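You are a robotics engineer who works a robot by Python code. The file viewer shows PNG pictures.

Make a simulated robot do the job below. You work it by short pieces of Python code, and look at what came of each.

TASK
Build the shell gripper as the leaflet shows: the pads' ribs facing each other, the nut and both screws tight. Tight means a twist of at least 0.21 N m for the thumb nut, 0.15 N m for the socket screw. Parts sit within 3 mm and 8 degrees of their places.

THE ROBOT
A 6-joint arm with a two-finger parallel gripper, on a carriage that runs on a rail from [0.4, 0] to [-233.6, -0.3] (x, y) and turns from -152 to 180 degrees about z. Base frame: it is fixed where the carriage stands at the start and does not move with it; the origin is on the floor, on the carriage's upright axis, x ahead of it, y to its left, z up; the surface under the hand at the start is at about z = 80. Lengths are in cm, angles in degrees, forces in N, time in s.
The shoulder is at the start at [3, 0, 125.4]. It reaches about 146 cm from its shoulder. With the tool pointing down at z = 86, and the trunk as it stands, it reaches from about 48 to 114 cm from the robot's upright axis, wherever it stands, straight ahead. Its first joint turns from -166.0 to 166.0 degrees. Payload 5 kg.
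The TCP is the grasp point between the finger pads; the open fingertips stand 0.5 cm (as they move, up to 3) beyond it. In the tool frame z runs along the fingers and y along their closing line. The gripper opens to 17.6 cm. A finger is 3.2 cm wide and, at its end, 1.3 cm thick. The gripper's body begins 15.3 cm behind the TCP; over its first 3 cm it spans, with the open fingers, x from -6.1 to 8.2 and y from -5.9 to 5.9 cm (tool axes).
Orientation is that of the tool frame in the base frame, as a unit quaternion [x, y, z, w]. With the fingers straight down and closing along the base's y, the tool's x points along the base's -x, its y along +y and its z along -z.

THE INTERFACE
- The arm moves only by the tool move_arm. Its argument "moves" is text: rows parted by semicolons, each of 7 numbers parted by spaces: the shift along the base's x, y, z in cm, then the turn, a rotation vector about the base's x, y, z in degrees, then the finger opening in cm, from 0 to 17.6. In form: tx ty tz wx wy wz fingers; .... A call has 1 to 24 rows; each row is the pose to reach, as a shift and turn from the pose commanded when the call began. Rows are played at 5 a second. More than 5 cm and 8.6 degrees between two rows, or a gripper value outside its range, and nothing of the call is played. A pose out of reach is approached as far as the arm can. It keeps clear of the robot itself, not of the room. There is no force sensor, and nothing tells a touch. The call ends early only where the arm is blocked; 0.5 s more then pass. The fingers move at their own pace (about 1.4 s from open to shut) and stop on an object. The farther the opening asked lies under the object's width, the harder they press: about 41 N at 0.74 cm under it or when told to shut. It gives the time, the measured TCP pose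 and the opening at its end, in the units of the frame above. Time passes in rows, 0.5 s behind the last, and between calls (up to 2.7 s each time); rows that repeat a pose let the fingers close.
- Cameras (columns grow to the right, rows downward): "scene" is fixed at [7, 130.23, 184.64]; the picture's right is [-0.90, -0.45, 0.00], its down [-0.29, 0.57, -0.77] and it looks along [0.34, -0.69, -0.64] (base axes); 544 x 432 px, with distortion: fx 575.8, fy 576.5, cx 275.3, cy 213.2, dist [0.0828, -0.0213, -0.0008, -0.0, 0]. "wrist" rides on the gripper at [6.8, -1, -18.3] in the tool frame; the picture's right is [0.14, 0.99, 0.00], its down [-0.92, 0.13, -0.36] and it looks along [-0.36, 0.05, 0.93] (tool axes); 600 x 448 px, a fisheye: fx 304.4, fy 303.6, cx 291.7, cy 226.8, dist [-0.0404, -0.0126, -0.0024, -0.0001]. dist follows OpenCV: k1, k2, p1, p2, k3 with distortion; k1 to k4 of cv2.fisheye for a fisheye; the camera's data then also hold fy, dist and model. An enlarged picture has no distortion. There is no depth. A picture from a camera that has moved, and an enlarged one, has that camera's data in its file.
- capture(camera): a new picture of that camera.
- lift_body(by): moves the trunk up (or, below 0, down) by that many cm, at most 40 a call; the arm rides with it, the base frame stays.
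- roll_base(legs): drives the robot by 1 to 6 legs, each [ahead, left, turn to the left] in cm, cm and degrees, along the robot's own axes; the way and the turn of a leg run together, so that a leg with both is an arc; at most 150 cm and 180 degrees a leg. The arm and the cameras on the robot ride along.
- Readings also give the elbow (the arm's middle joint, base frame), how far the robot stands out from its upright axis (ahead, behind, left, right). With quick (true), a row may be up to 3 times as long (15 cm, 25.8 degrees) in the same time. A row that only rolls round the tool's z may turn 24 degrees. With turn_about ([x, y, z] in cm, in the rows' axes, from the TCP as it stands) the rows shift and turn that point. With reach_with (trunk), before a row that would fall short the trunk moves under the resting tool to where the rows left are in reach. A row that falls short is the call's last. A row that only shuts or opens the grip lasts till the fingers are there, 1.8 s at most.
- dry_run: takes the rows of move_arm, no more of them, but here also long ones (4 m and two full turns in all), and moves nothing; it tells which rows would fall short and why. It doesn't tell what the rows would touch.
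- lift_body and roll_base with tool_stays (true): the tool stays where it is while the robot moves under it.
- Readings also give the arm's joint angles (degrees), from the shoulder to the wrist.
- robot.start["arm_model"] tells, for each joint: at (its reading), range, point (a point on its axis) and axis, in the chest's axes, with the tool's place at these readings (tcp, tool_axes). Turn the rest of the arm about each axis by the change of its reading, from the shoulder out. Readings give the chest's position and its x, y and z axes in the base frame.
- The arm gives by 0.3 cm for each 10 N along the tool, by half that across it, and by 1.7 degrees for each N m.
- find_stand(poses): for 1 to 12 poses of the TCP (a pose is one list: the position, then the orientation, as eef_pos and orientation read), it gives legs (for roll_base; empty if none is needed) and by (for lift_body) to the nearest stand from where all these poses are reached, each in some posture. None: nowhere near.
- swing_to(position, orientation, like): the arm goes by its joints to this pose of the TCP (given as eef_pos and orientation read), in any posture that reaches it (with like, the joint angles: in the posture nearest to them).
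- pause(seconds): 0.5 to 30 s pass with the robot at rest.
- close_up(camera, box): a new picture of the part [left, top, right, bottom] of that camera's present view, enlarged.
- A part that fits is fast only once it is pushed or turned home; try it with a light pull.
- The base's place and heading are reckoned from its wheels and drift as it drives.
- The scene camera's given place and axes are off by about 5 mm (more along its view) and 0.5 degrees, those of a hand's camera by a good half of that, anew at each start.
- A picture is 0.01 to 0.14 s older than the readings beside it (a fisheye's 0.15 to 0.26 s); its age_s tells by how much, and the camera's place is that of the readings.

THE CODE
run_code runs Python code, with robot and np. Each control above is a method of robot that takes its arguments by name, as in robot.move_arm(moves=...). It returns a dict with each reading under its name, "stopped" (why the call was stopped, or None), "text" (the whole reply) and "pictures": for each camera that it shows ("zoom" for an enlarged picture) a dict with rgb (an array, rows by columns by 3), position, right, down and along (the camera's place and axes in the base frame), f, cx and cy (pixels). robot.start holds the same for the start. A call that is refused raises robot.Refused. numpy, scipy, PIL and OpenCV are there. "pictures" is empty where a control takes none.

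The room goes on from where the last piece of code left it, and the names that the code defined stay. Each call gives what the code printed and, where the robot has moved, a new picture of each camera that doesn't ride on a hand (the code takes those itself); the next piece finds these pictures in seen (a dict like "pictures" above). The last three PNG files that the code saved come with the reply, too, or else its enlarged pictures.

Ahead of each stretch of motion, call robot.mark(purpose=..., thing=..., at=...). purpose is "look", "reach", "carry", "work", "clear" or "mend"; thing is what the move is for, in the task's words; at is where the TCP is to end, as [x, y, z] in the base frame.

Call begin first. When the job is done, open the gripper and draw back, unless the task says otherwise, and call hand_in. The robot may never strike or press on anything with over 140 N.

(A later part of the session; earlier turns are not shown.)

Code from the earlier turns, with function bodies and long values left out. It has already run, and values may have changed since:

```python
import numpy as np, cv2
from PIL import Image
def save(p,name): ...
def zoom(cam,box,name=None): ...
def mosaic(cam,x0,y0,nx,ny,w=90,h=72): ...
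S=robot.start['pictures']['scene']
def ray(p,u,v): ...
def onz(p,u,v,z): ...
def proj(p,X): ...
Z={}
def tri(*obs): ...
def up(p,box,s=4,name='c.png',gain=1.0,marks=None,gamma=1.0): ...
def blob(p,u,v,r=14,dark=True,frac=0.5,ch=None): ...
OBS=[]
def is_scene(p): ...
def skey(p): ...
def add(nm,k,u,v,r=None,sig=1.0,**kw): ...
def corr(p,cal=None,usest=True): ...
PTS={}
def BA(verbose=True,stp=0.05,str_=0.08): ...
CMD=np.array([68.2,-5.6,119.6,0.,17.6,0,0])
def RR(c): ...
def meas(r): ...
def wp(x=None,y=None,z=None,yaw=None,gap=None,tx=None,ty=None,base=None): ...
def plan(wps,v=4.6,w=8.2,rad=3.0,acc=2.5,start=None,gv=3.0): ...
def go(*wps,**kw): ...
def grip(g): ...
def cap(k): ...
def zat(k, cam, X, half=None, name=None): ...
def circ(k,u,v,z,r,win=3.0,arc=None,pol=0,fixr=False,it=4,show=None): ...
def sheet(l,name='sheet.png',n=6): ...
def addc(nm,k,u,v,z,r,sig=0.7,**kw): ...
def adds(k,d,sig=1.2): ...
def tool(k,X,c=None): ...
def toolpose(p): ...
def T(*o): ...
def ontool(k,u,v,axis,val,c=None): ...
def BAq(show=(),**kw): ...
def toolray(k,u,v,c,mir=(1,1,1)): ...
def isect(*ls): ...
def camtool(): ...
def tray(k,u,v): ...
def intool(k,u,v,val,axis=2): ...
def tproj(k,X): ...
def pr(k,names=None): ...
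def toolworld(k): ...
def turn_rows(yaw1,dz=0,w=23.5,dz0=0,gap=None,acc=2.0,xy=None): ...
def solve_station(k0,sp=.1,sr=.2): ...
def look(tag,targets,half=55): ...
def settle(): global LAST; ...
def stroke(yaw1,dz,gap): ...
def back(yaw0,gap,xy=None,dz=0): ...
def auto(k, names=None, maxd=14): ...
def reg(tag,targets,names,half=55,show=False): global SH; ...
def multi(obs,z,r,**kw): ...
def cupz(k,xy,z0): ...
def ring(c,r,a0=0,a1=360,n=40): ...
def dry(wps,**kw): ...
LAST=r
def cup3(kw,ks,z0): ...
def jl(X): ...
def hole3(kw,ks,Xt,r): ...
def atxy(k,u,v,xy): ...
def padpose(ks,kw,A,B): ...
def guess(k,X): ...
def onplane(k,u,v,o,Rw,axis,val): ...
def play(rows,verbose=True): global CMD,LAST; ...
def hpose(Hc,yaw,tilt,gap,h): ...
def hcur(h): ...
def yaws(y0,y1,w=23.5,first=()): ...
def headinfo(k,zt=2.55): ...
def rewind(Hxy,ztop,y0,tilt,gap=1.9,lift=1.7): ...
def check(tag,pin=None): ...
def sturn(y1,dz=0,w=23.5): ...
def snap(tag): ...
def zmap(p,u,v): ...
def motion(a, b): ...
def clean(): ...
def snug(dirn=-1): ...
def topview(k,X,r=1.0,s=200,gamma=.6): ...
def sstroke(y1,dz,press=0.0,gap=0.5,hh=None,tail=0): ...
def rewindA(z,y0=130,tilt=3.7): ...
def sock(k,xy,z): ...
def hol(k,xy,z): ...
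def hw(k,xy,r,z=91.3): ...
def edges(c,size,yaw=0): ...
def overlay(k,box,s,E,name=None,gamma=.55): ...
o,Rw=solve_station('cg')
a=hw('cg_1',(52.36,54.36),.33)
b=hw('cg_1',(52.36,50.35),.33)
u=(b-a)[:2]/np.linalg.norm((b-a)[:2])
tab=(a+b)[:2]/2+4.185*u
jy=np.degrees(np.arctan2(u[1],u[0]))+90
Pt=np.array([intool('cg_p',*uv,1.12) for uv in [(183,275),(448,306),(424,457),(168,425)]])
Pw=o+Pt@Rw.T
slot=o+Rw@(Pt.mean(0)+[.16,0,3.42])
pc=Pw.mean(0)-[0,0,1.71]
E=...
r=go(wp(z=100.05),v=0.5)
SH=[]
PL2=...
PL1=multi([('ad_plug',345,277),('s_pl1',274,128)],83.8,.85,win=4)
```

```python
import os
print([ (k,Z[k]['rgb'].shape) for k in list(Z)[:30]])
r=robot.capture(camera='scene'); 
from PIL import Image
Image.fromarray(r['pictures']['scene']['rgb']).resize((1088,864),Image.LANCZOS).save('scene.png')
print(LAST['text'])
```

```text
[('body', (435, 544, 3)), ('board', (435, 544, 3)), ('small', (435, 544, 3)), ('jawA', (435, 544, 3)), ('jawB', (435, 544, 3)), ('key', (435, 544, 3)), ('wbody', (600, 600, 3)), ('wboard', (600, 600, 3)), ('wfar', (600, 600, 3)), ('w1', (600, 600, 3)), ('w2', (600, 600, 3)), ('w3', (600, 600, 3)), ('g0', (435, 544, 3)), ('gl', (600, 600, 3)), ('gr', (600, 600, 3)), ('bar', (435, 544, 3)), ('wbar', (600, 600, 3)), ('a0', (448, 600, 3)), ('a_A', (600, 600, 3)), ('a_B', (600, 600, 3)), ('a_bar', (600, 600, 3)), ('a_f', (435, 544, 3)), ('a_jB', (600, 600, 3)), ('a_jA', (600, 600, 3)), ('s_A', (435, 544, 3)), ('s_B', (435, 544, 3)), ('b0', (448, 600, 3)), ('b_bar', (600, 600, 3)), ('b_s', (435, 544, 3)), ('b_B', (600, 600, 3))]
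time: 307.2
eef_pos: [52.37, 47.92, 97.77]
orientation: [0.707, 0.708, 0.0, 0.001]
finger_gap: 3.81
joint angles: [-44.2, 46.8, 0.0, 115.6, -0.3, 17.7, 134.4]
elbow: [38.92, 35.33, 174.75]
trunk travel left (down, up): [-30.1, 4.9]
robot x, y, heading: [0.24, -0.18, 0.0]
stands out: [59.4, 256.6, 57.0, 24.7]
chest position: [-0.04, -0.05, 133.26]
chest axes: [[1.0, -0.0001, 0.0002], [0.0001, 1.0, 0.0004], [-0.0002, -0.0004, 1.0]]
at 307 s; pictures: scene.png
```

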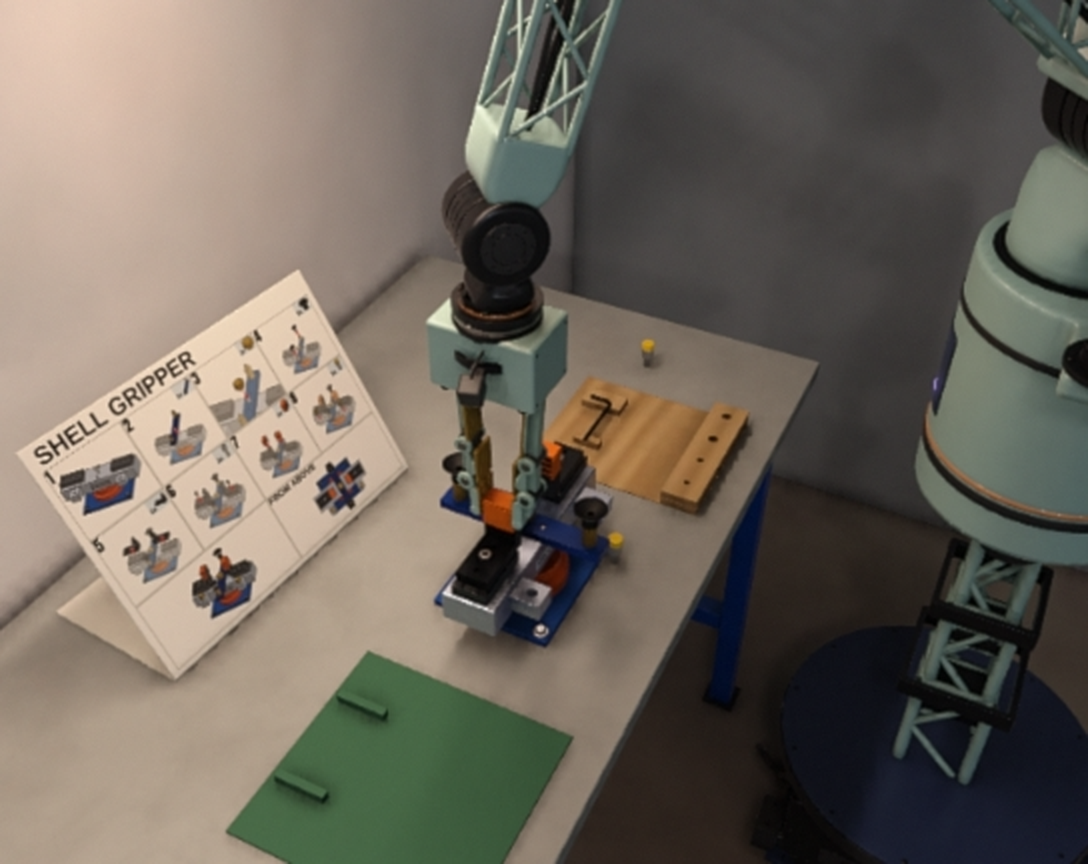

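```python
print(PL2, PL1 if 'PL1' in globals() else None)
W=[wp(z=102,gap=5.2),wp(x=42.76,y=35.80,z=101,yaw=0,gap=3.0),wp(x=42.76,y=35.80,z=89.0,yaw=0,gap=3.0)]
dry(W,rad=[1.5,2.0])
robot.mark(purpose='clear',thing='pad',at=[52.3,48.02,102])
play([wp(z=97.75),wp(z=97.75,gap=5.2)])
robot.mark(purpose='reach',thing='plug',at=[42.76,35.8,85.4])
go(*W,rad=[1.5,2.0])
settle()
o,Rw=reg('p8a',[PL2,PTS['portA'],PTS['pAo'],PTS['portB']],[['portA'],['portA'],['pAo','pAi'],['portB']],show=True)
save(Z['p8a'],'w.png')
```

```text
[43.415 35.877 83.875] [55.784 -4.347 83.704]
17 every row is in reach
t 308.2 cmd [ 52.3    48.018  97.75  -90.      5.2     0.      0.   ] dpos [ 0.06   0.042 -0.02 ] drot [-0.081 -0.081  0.081] gap 5.22 j7 134.3 stop None
t 312.0 cmd [42.76 35.8  89.    0.    3.    0.    0.  ] dpos [-0.02 -0.04 -0.09] drot [0.    0.344 0.229] gap 3.03 j7 43.1 stop None
settled t 312.5 dpos [-0.03 -0.04 -0.09] drot [0.    0.229 0.229] gap 2.98 j [-41.9, 52.3, 0.0, 133.8, -1.2, -5.9, 43.0]
p8a_0 1601 {'qA1': (72.9, 494.4), 'qA2': (304.0, 523.2)}
p8a_1 1561 {'portA': (308.0, 284.6), 'cA3': (505.5, 596.6), 'qA1': (206.5, 170.8), 'qA2': (431.8, 198.9)}
p8a_2 1216 {'boardc': (115.4, 212.0), 'holeA': (458.0, 228.3), 'cA1': (236.7, 294.4), 'cA2': (242.1, 104.4), 'pAi': (563.4, 277.0), 'pAo': (337.2, 252.2)}
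p8a_3 943 {'bar0': (80.3, 547.9), 'bar1': (11.4, 540.8), 'bar2': (149.2, 555.3), 'holeB': (230.3, 502.5), 'portB': (233.9, 259.8), 'cB1': (47.7, 550.4), 'cB2': (102.2, 414.4), 'pBi': (171.6, 523.2), 'pBo': (334.5, 540.7), 'qB1': (194.9, 195.4), 'qB2': (321.4, 210.7)}
station [ 0.007 -0.039 -0.053  0.103  0.098 -0.036] {'portA': 1.7, 'pAo': 7.4, 'pAi': 1.6, 'portB': 0.3}
tool [42.77  35.823 88.879] minus cmd [ 0.01   0.023 -0.121] [0.096 0.21  0.117]
at 312 s; pictures: scene, look.png, sheet.png, w.png
```

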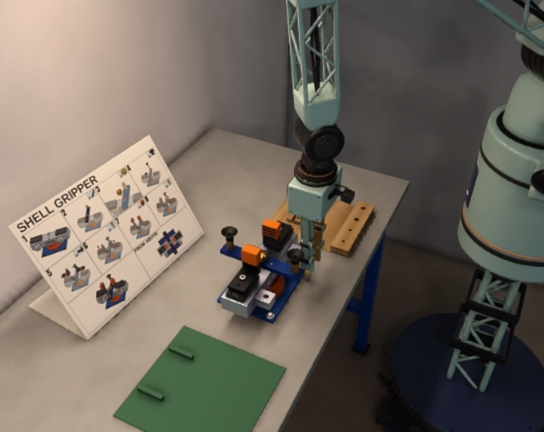

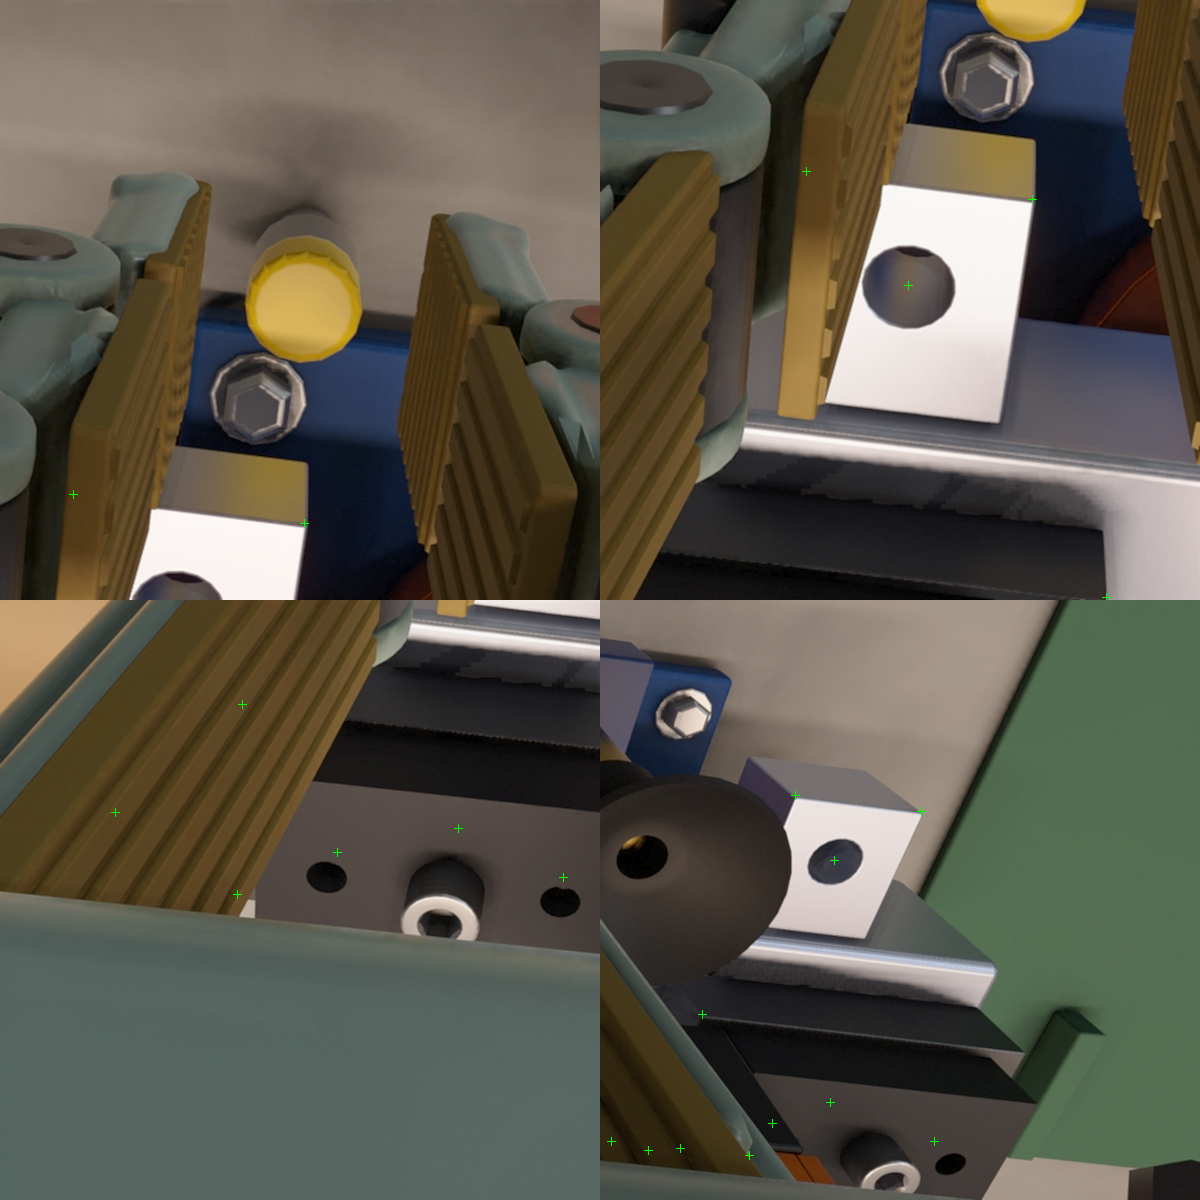

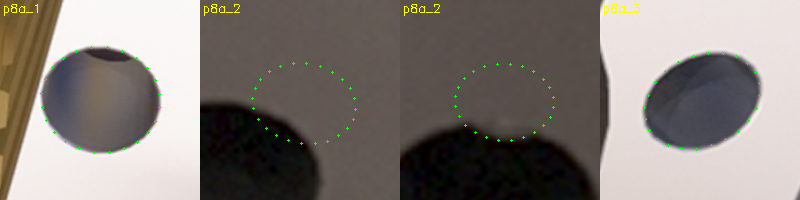

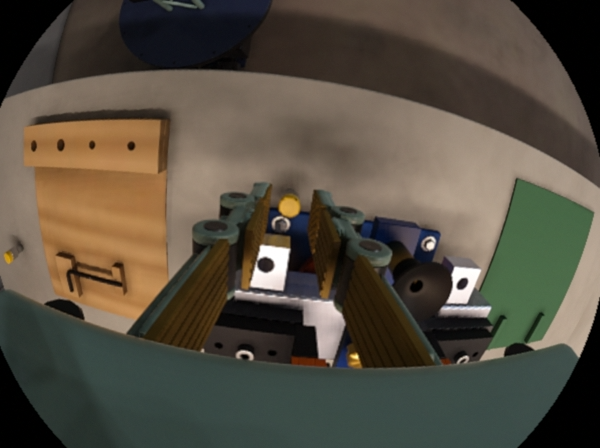

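```python
OBS[:]=[o for o in OBS if not(o[1]=='p8a_2')]
o,Rw=solve_station('p8a')
SH=[]
cc,x=circ('p8a_0',303,303,83.875,0.89,win=5,arc=(-100,100),show=SH);print(cc,x)
cc2,x2=circ('p8a_0',303,305,83.875,0.74,win=4,show=SH);print(cc2,x2)
zat('p8a_far','wrist',PL1,half=30,name='far.png')
sheet(SH)
print(intool('p8a_0',*cc,88.88-83.875))
os.remove('w.png');clean()
```

```text
station [-0.01   0.001 -0.027 -0.025  0.034  0.004] {'portA': 0.0, 'portB': 0.0}
tool [42.773 35.827 88.911] minus cmd [ 0.013  0.027 -0.089] [-0.031  0.146  0.157]
[303.292 306.747] [43.409 35.88   0.897]
[303.145 309.145] [43.448 35.883  0.742]
[-0.641  0.044  5.005]
at 312 s; pictures: far.png, sheet.png
```

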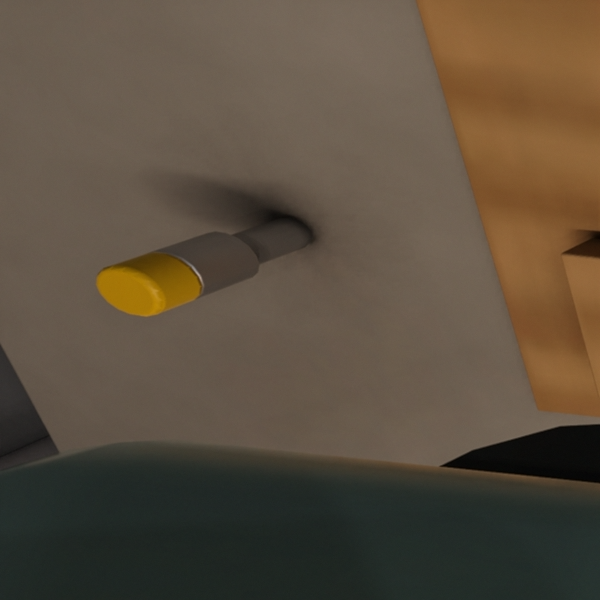

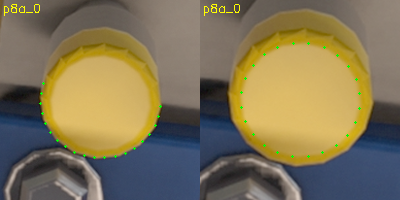

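```python
os.remove('far.png');os.remove('sheet.png')
robot.mark(purpose='reach',thing='plug',at=[42.77,35.85,85.35])
rows=plan([wp(x=42.78,y=35.85,z=85.35)],v=2.5)
play(rows+[wp(base=rows[-1],gap=1.0)])
settle()
look('p8b',[PL2,PTS['portA']])
```

```text
t 314.3 cmd [42.78 35.85 85.35  0.    1.    0.    0.  ] dpos [ 0.05  0.13 -0.04] drot [0.    0.    0.229] gap 1.79 j7 41.9 stop None
settled t 314.8 dpos [ 0.05  0.13 -0.04] drot [0.    0.    0.229] gap 1.79 j [-42.0, 56.2, 0.0, 132.8, 0.0, -9.0, 41.9]
p8b_0 1614 {'qA1': (22.6, 543.1), 'qA2': (300.0, 576.2)}
p8b_1 1492 {'portA': (314.0, 279.0), 'qA1': (197.4, 154.9), 'qA2': (453.8, 185.5)}
at 315 s; pictures: scene, look.png
```

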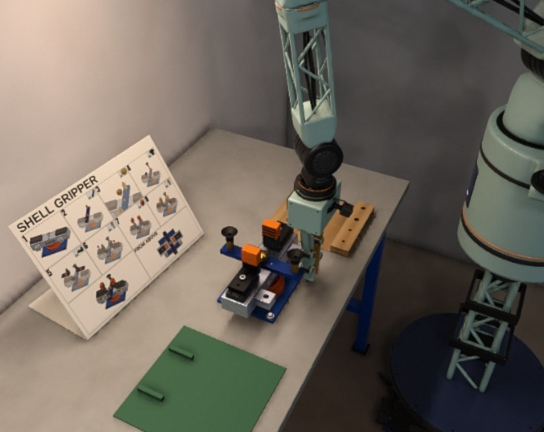

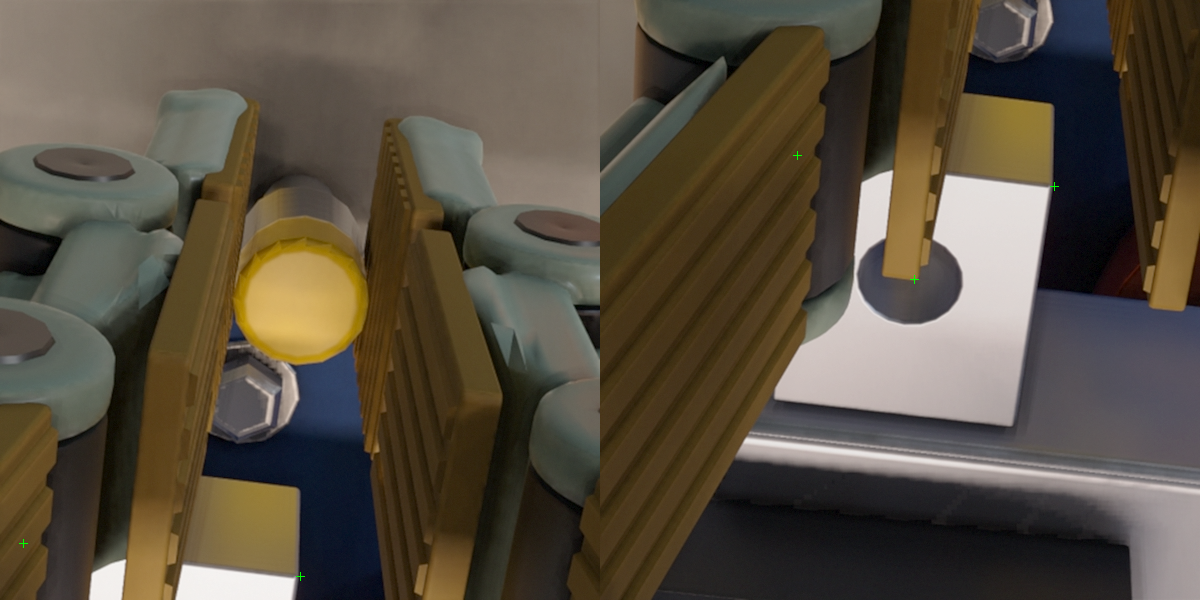

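```python
SH=[]
cc,x=circ('p8b_0',301,299,83.875,0.89,win=5,arc=(-100,100),show=SH);print(cc,x)
cc2,x2=circ('p8b_0',301,301,83.875,0.74,win=4,show=SH);print(cc2,x2)
o,Rw=toolworld('p8b_0');print(o)
zt=o[2]-83.875
PT=intool('p8b_0',*cc,zt);print(PT,intool('p8b_0',*cc2,zt))
tx_=PTS['portA'][0]+PT[0]-0.03; ty_=PTS['portA'][1]-PT[1]-0.06
zh=87.75+0.55+4.05+zt
print(tx_,ty_,zh)
robot.mark(purpose='carry',thing='plug',at=[tx_,ty_,90.05+zt])
go(wp(z=zh+1.1),wp(x=tx_,y=ty_,z=zh+1.1),wp(x=tx_,y=ty_,z=zh),rad=[1.0,0.8],v=3.5)
settle()
look('p8c',[[46.85,34.6,90.5],PTS['portB']])
zat('p8c_s','scene',[46.85,34.6,89],half=22,name='s.png');clean()
```

```text
[300.372 301.935] [43.441 35.898  0.884]
[300.401 304.117] [43.471 35.902  0.74 ]
[42.776 35.857 85.229]
[-0.663  0.032  1.354] [-0.693  0.037  1.354]
46.16105694244289 34.52260572156224 93.70363188162538
t 316.7 cmd [46.161 34.523 93.704  0.     1.     0.     0.   ] dpos [-0.051 -0.053  0.076] drot [0.    0.    0.229] gap 1.79 j7 39.9 stop None
settled t 317.2 dpos [-0.061 -0.033  0.066] drot [0.    0.    0.229] gap 1.79 j [-38.7, 47.4, 0.0, 132.6, -1.3, 0.0, 39.8]
p8c_0 1610 {'portA': (302.4, 244.5), 'cA3': (482.4, 516.2), 'qA1': (214.7, 134.4), 'qA2': (415.9, 161.5)}
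p8c_1 1050 {'holeB': (244.5, 531.5), 'portB': (248.5, 294.8), 'cB1': (66.2, 583.4), 'cB2': (119.8, 436.8), 'pBi': (187.0, 542.7), 'pBo': (345.2, 561.9), 'qB1': (210.3, 227.0), 'qB2': (333.4, 243.2)}
at 317 s; pictures: scene, look.png, s.png
```

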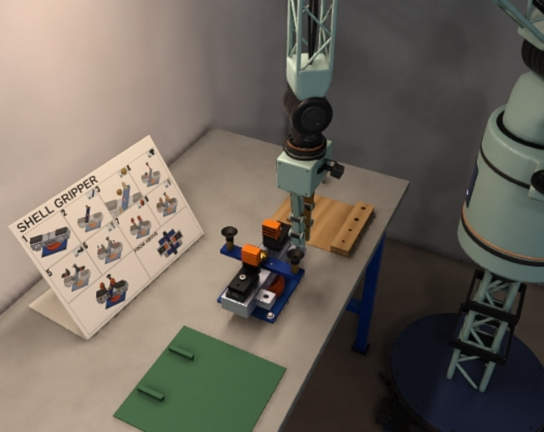

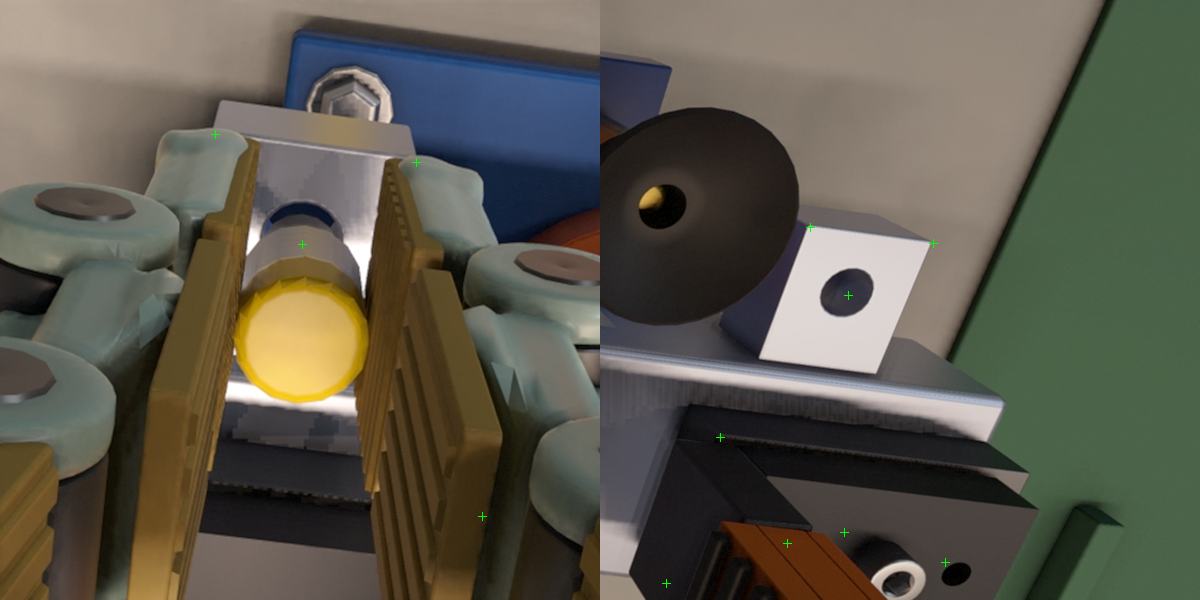

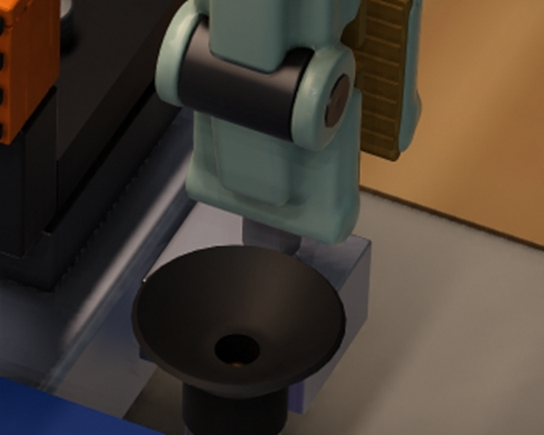

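```python
SH=[]
auto('p8c_1',['portB'])
cc,x=circ('p8c_0',302.4,244.5,87.752,0.655,win=5,arc=(130,230),fixr=True,show=SH);print('portA',cc,x)
OBS.append(('portA','p8c_0',cc[0],cc[1],1.0))
o,Rw=solve_station('p8c')
cc,x=circ('p8c_0',301,337,o[2]-zt,0.89,win=5,arc=(-100,100),show=SH);print('cap',cc,x,intool('p8c_0',*cc,zt))
th=np.linspace(0,2*np.pi,48)
def cir(c,r,z): return np.stack([c[0]+r*np.cos(th),c[1]+r*np.sin(th),z+0*th],1)
p=corr(Z['p8c_0'])
P=intool('p8c_0',*cc,zt)
bot=o+Rw@(P+[0,0,4.05]);print('stem bottom',bot,'minus port',bot-PTS['portA'])
im=up(Z['p8c_0'],[230,180,380,330],6,None,gamma=.7)
for C,col in [(cir(PTS['portA'],.655,87.752),(0,255,0)),(cir(bot,.6,bot[2]),(255,0,0)),(cir(bot,.89,bot[2]+1.75),(0,255,255))]:
    for u,v in proj(p,C): cv2.circle(im,(int((u-230+.5)*6),int((v-180+.5)*6)),2,col,-1)
Image.fromarray(im).save('c.png');sheet(SH);os.remove('look.png');os.remove('s.png')
```

```text
portA [301.266 242.675] [46.827 34.593  0.655]
station [ 0.003 -0.     0.041  0.072 -0.025 -0.067] {'portB': 0.1, 'portA': 0.1}
tool [46.14  34.592 93.683] minus cmd [-0.021  0.069 -0.021] [ 0.041 -0.052  0.092]
cap [300.573 339.622] [46.783 34.629  0.89 ] [-0.643  0.028  1.354]
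stem bottom [46.788 34.623 88.28 ] minus port [-0.066  0.009  0.528]
at 317 s; pictures: c.png, sheet.png
```

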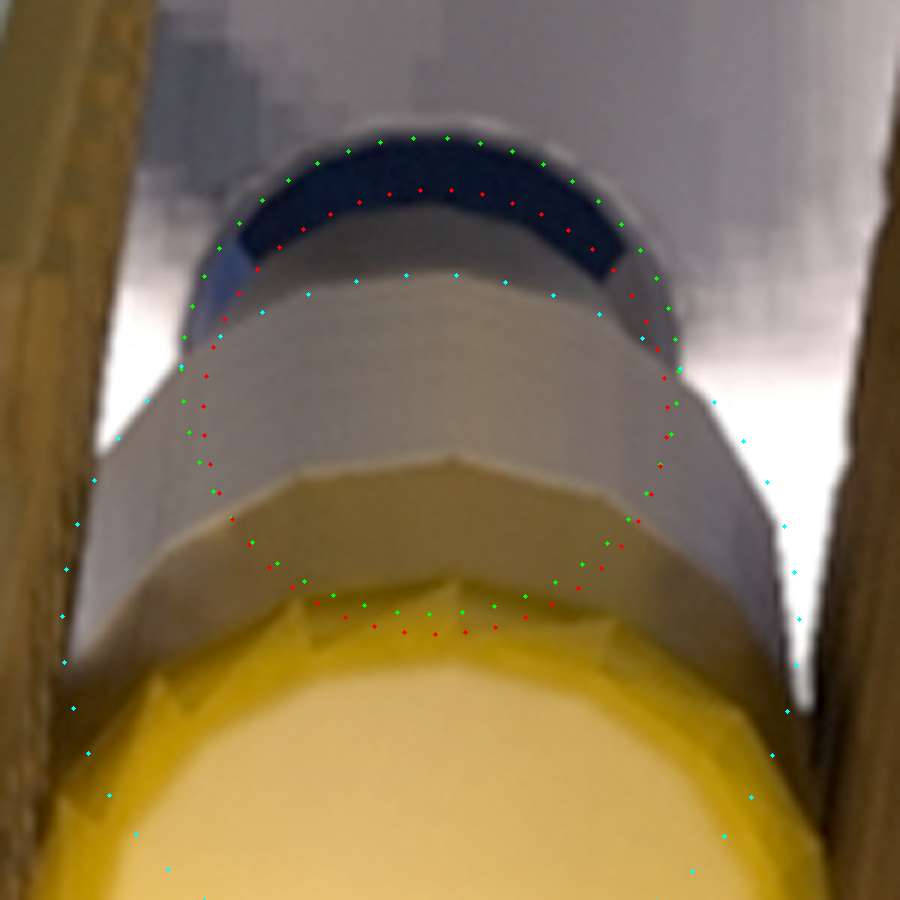

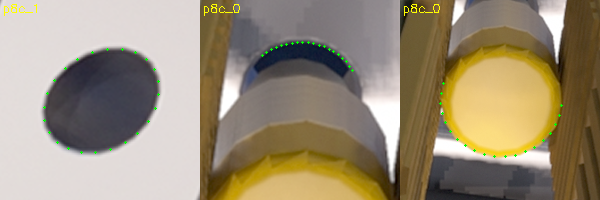

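```python
os.remove('c.png');os.remove('sheet.png')
robot.mark(purpose='carry',thing='plug',at=[46.21,34.52,91.4])
X_,Y_=CMD[0]+0.05,CMD[1]-0.005
play([wp(x=X_,y=Y_,z=93.45),wp(x=X_,y=Y_,z=93.1),wp(x=X_,y=Y_,z=92.75),wp(x=X_,y=Y_,z=92.4)])
settle()
def plugchk(tag,port,other,zt):
    global SH
    look(tag,[[PTS[port][0],PTS[port][1],90.],PTS[other]]);SH=[]
    o,Rw=toolworld(tag+'_0')
    u,v=tproj(tag+'_0',[PT[0],PT[1],zt])[0]
    cc,x=circ(tag+'_0',u,v,o[2]-zt,0.89,win=6,arc=(-100,100),show=SH);print('cap in tool',intool(tag+'_0',*cc,zt),x)
plugchk('p8d','portA','portB',zt)
auto('p8d_1',['portB']);solve_station('p8d');clean()
```

```text
t 318.4 cmd [46.211 34.518 92.4    0.     1.     0.     0.   ] dpos [ 0.039  0.002 -0.02 ] drot [ 0.229 -0.115  0.229] gap 1.79 j7 40.1 stop None
settled t 318.9 dpos [ 0.039  0.022 -0.02 ] drot [ 0.115 -0.115  0.229] gap 1.79 j [-38.6, 48.8, 0.0, 132.5, -1.0, -1.4, 39.5]
p8d_0 1610 {'portA': (304.0, 250.1), 'cA3': (493.4, 536.7), 'qA1': (211.5, 134.7), 'qA2': (423.5, 163.3)}
p8d_1 1010 {'holeB': (239.3, 533.7), 'portB': (243.9, 295.3), 'cB1': (59.3, 585.2), 'cB2': (115.1, 439.4), 'pBi': (182.5, 546.1), 'pBo': (341.5, 565.0), 'qB1': (206.4, 227.3), 'qB2': (330.2, 243.6)}
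cap in tool [-0.66   0.03   1.354] [46.9   34.673  0.89 ]
station [-0.003 -0.036 -0.029 -0.096  0.02  -0.014] {'portB': 0.1}
tool [46.225 34.562 92.31 ] minus cmd [ 0.014  0.045 -0.09 ] [ 0.023 -0.188  0.197]
at 319 s; pictures: scene, look.png
```

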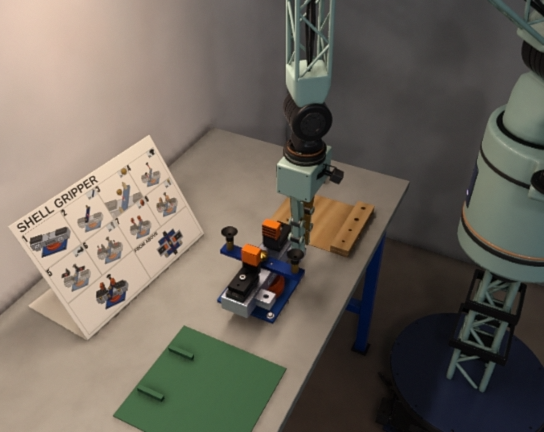

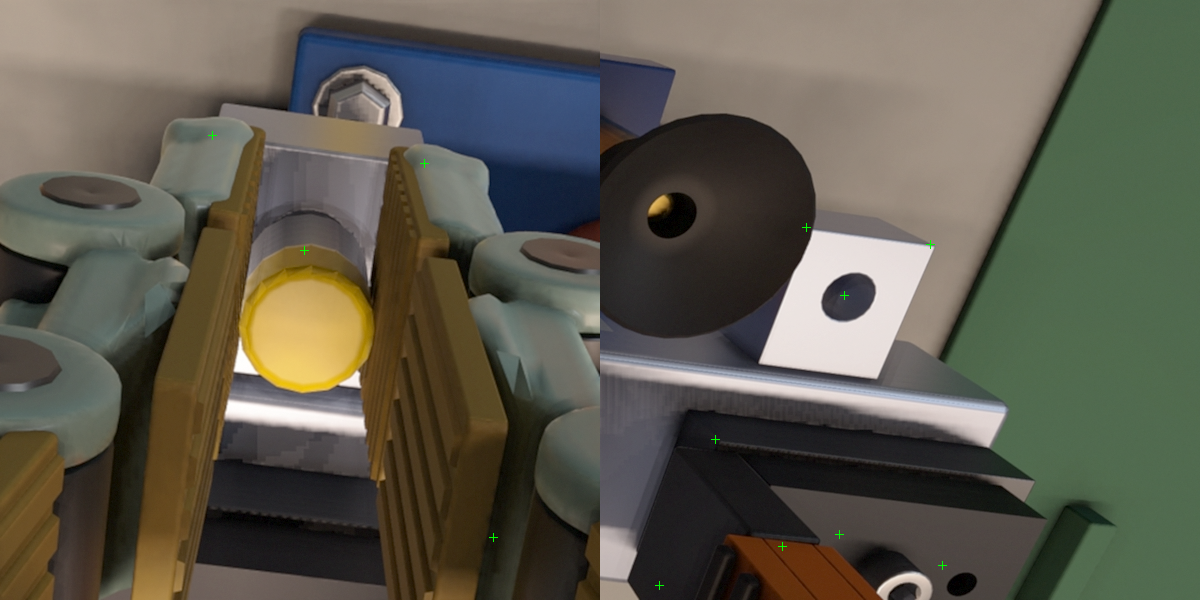

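```python
robot.mark(purpose='work',thing='plug',at=[46.21,34.52,91.4])
play([wp(z=z) for z in (92.05,91.7,91.4,91.1,90.9)])
settle()
plugchk('p8e','portA','portB',zt)
auto('p8e_1',['portB']);solve_station('p8e');clean()
zat('p8e_s','scene',[46.85,34.6,89],half=22,name='s.png');clean()
```

```text
t 320.0 cmd [46.211 34.518 90.9    0.     1.     0.     0.   ] dpos [-0.091  0.052  0.64 ] drot [ 0.229 -0.115  0.229] gap 1.79 j7 40.0 stop None
settled t 320.5 dpos [-0.091  0.052  0.64 ] drot [ 0.115 -0.115  0.229] gap 1.79 j [-38.6, 49.7, 0.0, 132.3, -1.2, -2.2, 39.6]
p8e_0 1614 {'portA': (303.0, 244.9), 'cA3': (499.2, 541.5), 'qA1': (207.5, 126.3), 'qA2': (426.5, 155.4)}
p8e_1 980 {'holeB': (238.5, 529.7), 'portB': (242.8, 291.7), 'cB1': (58.5, 580.9), 'cB2': (115.1, 436.5), 'pBi': (182.6, 543.1), 'pBo': (341.4, 561.7), 'qB1': (205.9, 224.2), 'qB2': (329.5, 240.2)}
cap in tool [-0.647  0.02   1.354] [46.811 34.574  0.889]
station [ 0.001 -0.01  -0.008 -0.025  0.003 -0.006] {'portB': 0.0}
tool [46.16  34.523 91.532] minus cmd [-0.051  0.005  0.632] [ 0.118 -0.186  0.146]
at 321 s; pictures: scene, look.png, s.png
```

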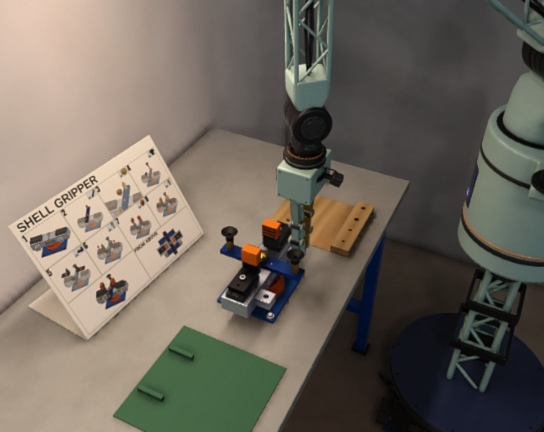

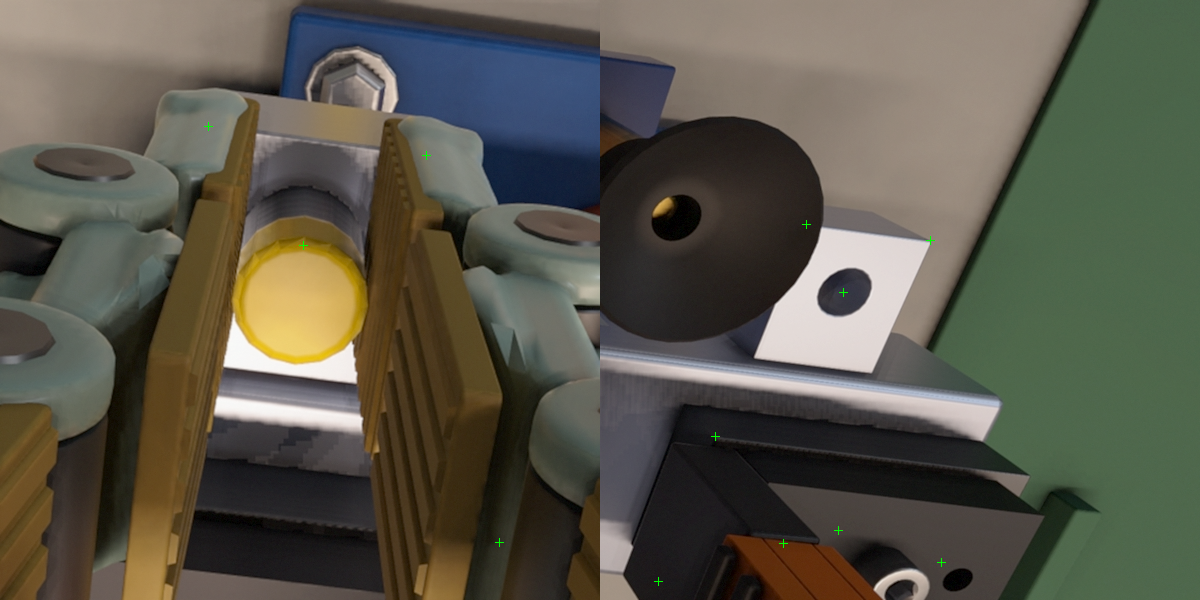

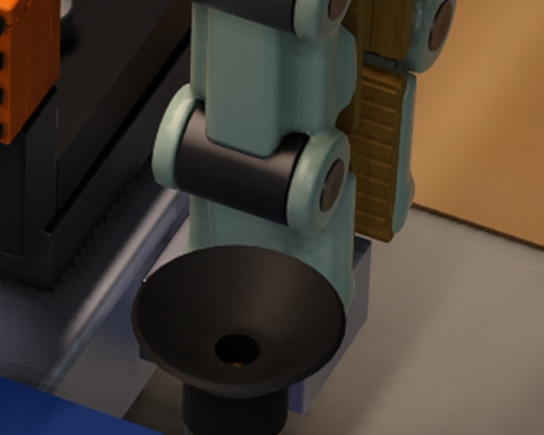

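```python
os.remove('look.png');os.remove('s.png')
zat('p8e_z','wrist',[46.2,34.6,88.3],half=22);clean()
p=corr(Z['p8e_z']);o,Rw=toolworld('p8e_z')
c=o+Rw@np.array([-0.647,0.02,zt]);print(c)
im=up(Z['p8e_z'],[0,0,600,600],1.5,None,gamma=.6);Image.fromarray(im).save('c0.png')
for C,col in [(cir(c,.89,87.752),(0,255,0)),(cir(c,.89,c[2]-2.3),(255,0,0)),(cir(c,.89,c[2]-1.0),(0,255,255))]:
    for u,v in proj(p,C): cv2.circle(im,(int((u+.5)*1.5),int((v+.5)*1.5)),2,col,-1)
Image.fromarray(im).save('c.png')
```

```text
[46.811 34.547 90.18 ]
at 321 s; pictures: c0.png, c.png
```

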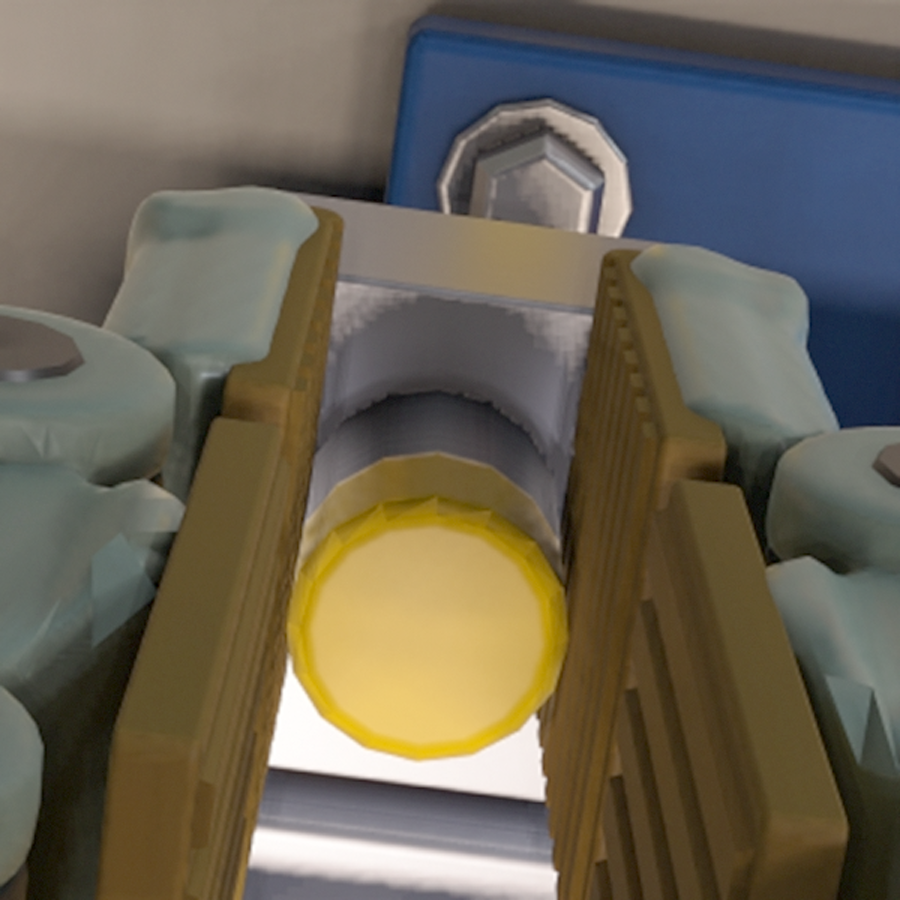

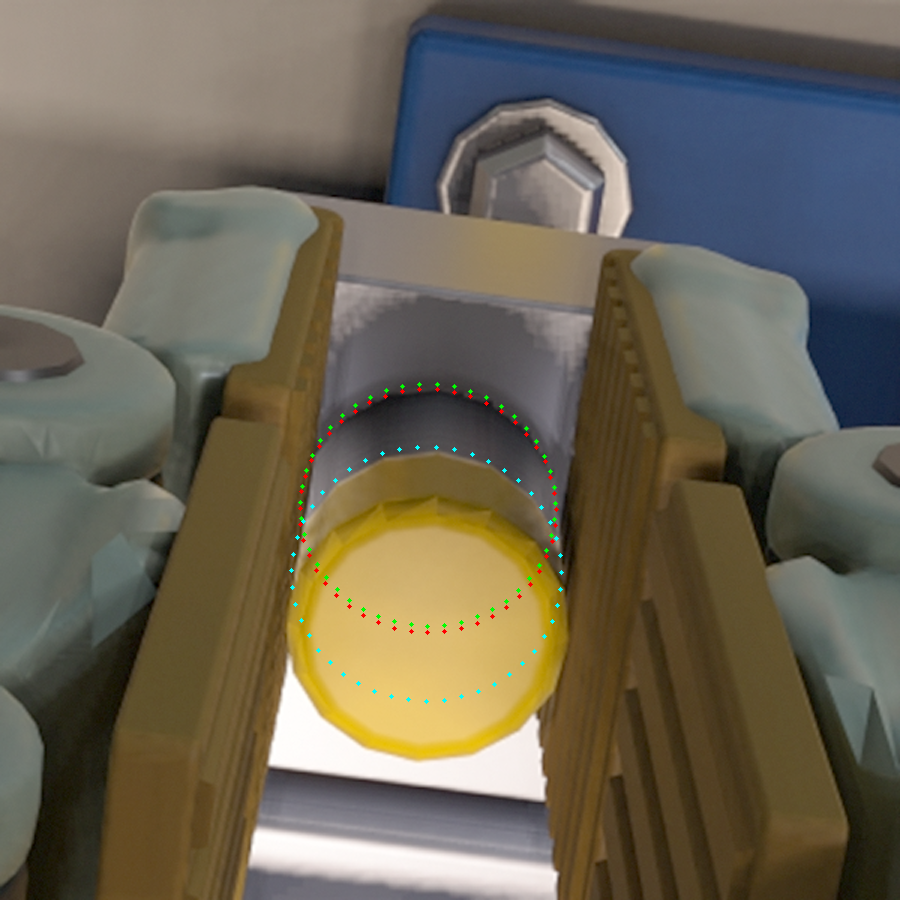

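```python
os.remove('c0.png');os.remove('c.png')
robot.mark(purpose='work',thing='plug',at=[46.21,34.52,91.75])
play([wp(z=91.4),wp(z=91.8)])
settle()
plugchk('p8f','portA','portB',zt)
auto('p8f_1',['portB']);solve_station('p8f');clean()
```

```text
t 321.1 cmd [46.211 34.518 91.8    0.     1.     0.     0.   ] dpos [-0.081  0.052 -0.25 ] drot [0.115 0.    0.229] gap 1.79 j7 40.1 stop None
settled t 321.6 dpos [ 0.029  0.022 -0.09 ] drot [0.    0.115 0.229] gap 1.79 j [-38.6, 49.4, 0.0, 132.3, -0.6, -1.6, 39.0]
p8f_0 1612 {'portA': (302.5, 251.3), 'cA3': (497.2, 545.8), 'qA1': (207.5, 133.2), 'qA2': (425.0, 162.3)}
p8f_1 986 {'holeB': (238.1, 527.8), 'portB': (242.0, 289.1), 'cB1': (57.7, 579.3), 'cB2': (113.9, 433.9), 'pBi': (181.8, 540.9), 'pBo': (341.3, 559.7), 'qB1': (204.5, 221.2), 'qB2': (328.5, 237.4)}
cap in tool [-0.649  0.025  1.354] [46.836 34.674  0.891]
station [ 0.018 -0.048 -0.031 -0.118 -0.012 -0.046] {'portB': 0.1}
tool [46.212 34.548 91.661] minus cmd [ 0.001  0.03  -0.139] [-0.077  0.02   0.11 ]
at 322 s; pictures: scene, look.png
```

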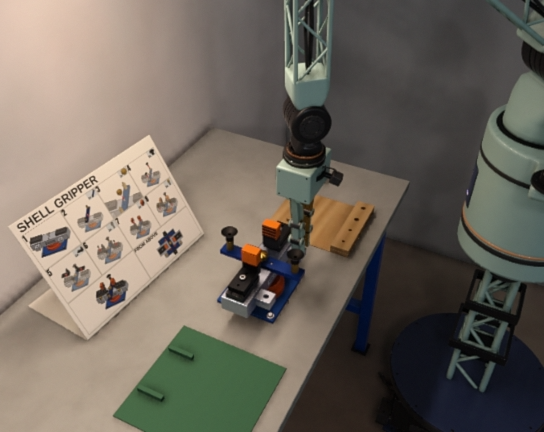

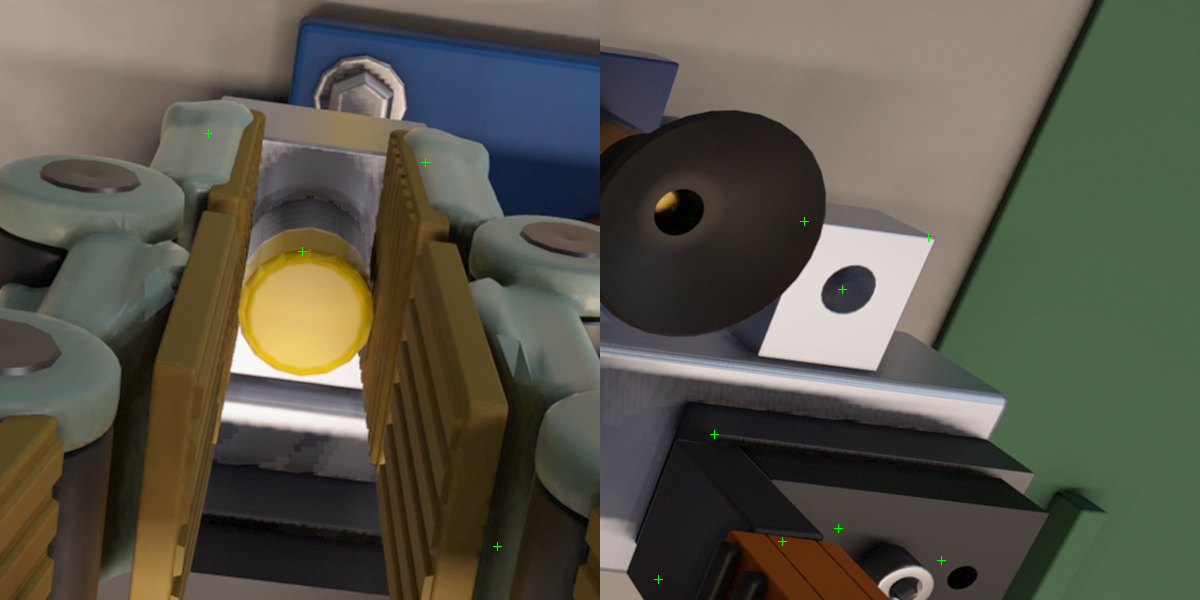

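```python
robot.mark(purpose='work',thing='plug',at=[46.21,34.52,91.5])
play([wp(z=z) for z in (91.4,91.0,90.65,90.4)])
settle()
plugchk('p8g','portA','portB',zt)
auto('p8g_1',['portB']);solve_station('p8g');clean()
```

```text
t 322.7 cmd [46.211 34.518 90.4    0.     1.     0.     0.   ] dpos [0.099 0.072 0.68 ] drot [0.115 0.    0.229] gap 1.79 j7 38.2 stop None
settled t 323.2 dpos [0.099 0.062 0.68 ] drot [ 0.115 -0.115  0.229] gap 1.79 j [-38.6, 50.2, 0.0, 132.3, 0.4, -2.6, 38.1]
p8g_0 1614 {'portA': (298.0, 244.0), 'cA3': (498.1, 547.2), 'qA1': (200.5, 122.7), 'qA2': (424.3, 152.8)}
p8g_1 959 {'holeB': (234.7, 526.3), 'portB': (239.7, 289.0), 'cB1': (54.8, 577.0), 'cB2': (112.5, 433.6), 'pBi': (179.5, 540.0), 'pBo': (337.6, 558.5), 'qB1': (203.4, 221.6), 'qB2': (326.6, 237.8)}
cap in tool [-0.775  0.036  1.354] [47.104 34.599  0.908]
station [-0.046 -0.006 -0.02  -0.035  0.08   0.053] {'portB': 0.1}
tool [46.247 34.535 91.05 ] minus cmd [0.036 0.018 0.65 ] [ 0.161 -0.269  0.277]
at 323 s; pictures: scene, look.png
```

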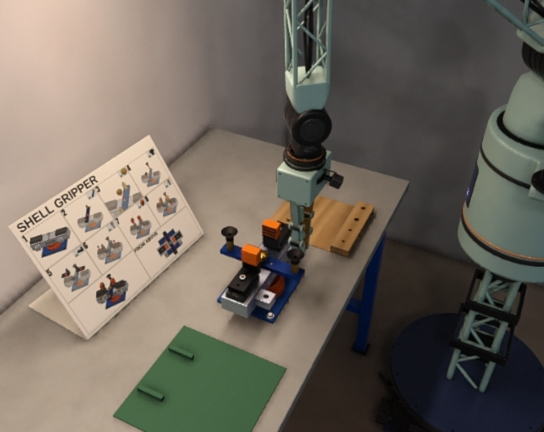

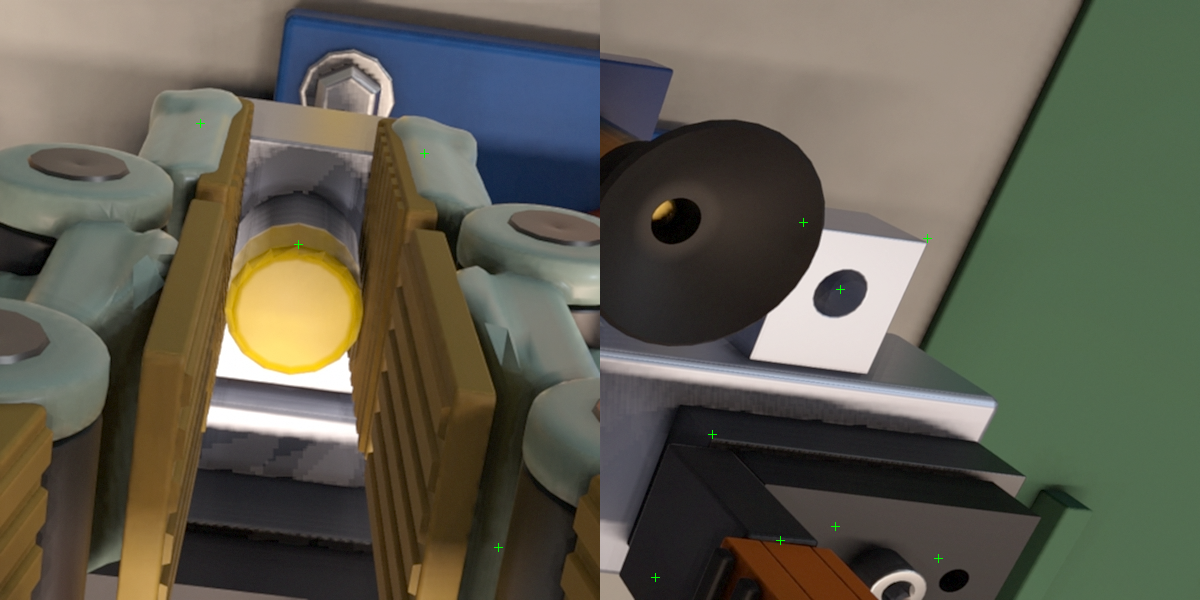

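```python
p=corr(Z['p8a_far'])
print(onz(p,131,290,83.875),onz(p,293,231,79.9))
zat('pl1s','scene',PL1,half=15,name='s.png');clean()
G1=np.array([55.76,-4.25,83.875])
W=[wp(z=95.6,gap=3.0),wp(x=48.2,y=25,z=95.6,gap=3.0),wp(x=G1[0]-.66,y=G1[1]-.05,z=91,gap=3.0),wp(x=G1[0]-.66,y=G1[1]-.05,z=88.3,gap=3.0)]
dry(W,rad=[1.6,4,2])
robot.mark(purpose='clear',thing='plug',at=[46.21,34.52,95.6])
play([wp(z=91.05),wp(z=91.05,gap=3.0)])
robot.mark(purpose='reach',thing='plug',at=[G1[0]-.66,G1[1]-.05,85.3])
go(*W,rad=[1.6,4,2])
settle()
look('p9a',[G1,[46.85,34.6,89]])
```

```text
[55.631 -4.016 83.875] [55.613 -4.028 79.9  ]
13 every row is in reach
t 323.9 cmd [46.211 34.518 91.05   0.     3.     0.     0.   ] dpos [ 0.099 -0.038 -0.09 ] drot [0.115 0.    0.229] gap 2.96 j7 38.7 stop None
t 327.0 cmd [55.1 -4.3 88.3  0.   3.   0.   0. ] dpos [-0.09  0.03  0.01] drot [0.229 0.    0.229] gap 2.96 j7 -3.6 stop None
settled t 327.5 dpos [-0.09  0.04  0.  ] drot [0.115 0.    0.229] gap 2.96 j [4.8, 53.1, 0.0, 135.3, -0.8, -8.6, -4.1]
p9a_0 1605 {}
p9a_1 254 {'boardc2': (103.5, 580.1), 'h1': (197.3, 352.4), 'h2': (262.6, 364.0), 'h3': (320.7, 374.3), 'h4': (376.7, 384.3), 'holeA': (560.9, 580.8), 'keydot': (216.3, 548.2), 'portA': (580.0, 504.5), 'cA1': (492.2, 598.4), 'cA2': (538.1, 547.4), 'pAo': (559.2, 583.6), 'qA1': (580.0, 480.4), 'nut0': (384.1, 494.4), 'cup2h': (458.7, 403.2), 'sc2': (575.1, 389.6)}
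at 327 s; pictures: scene, s.png, look.png
```

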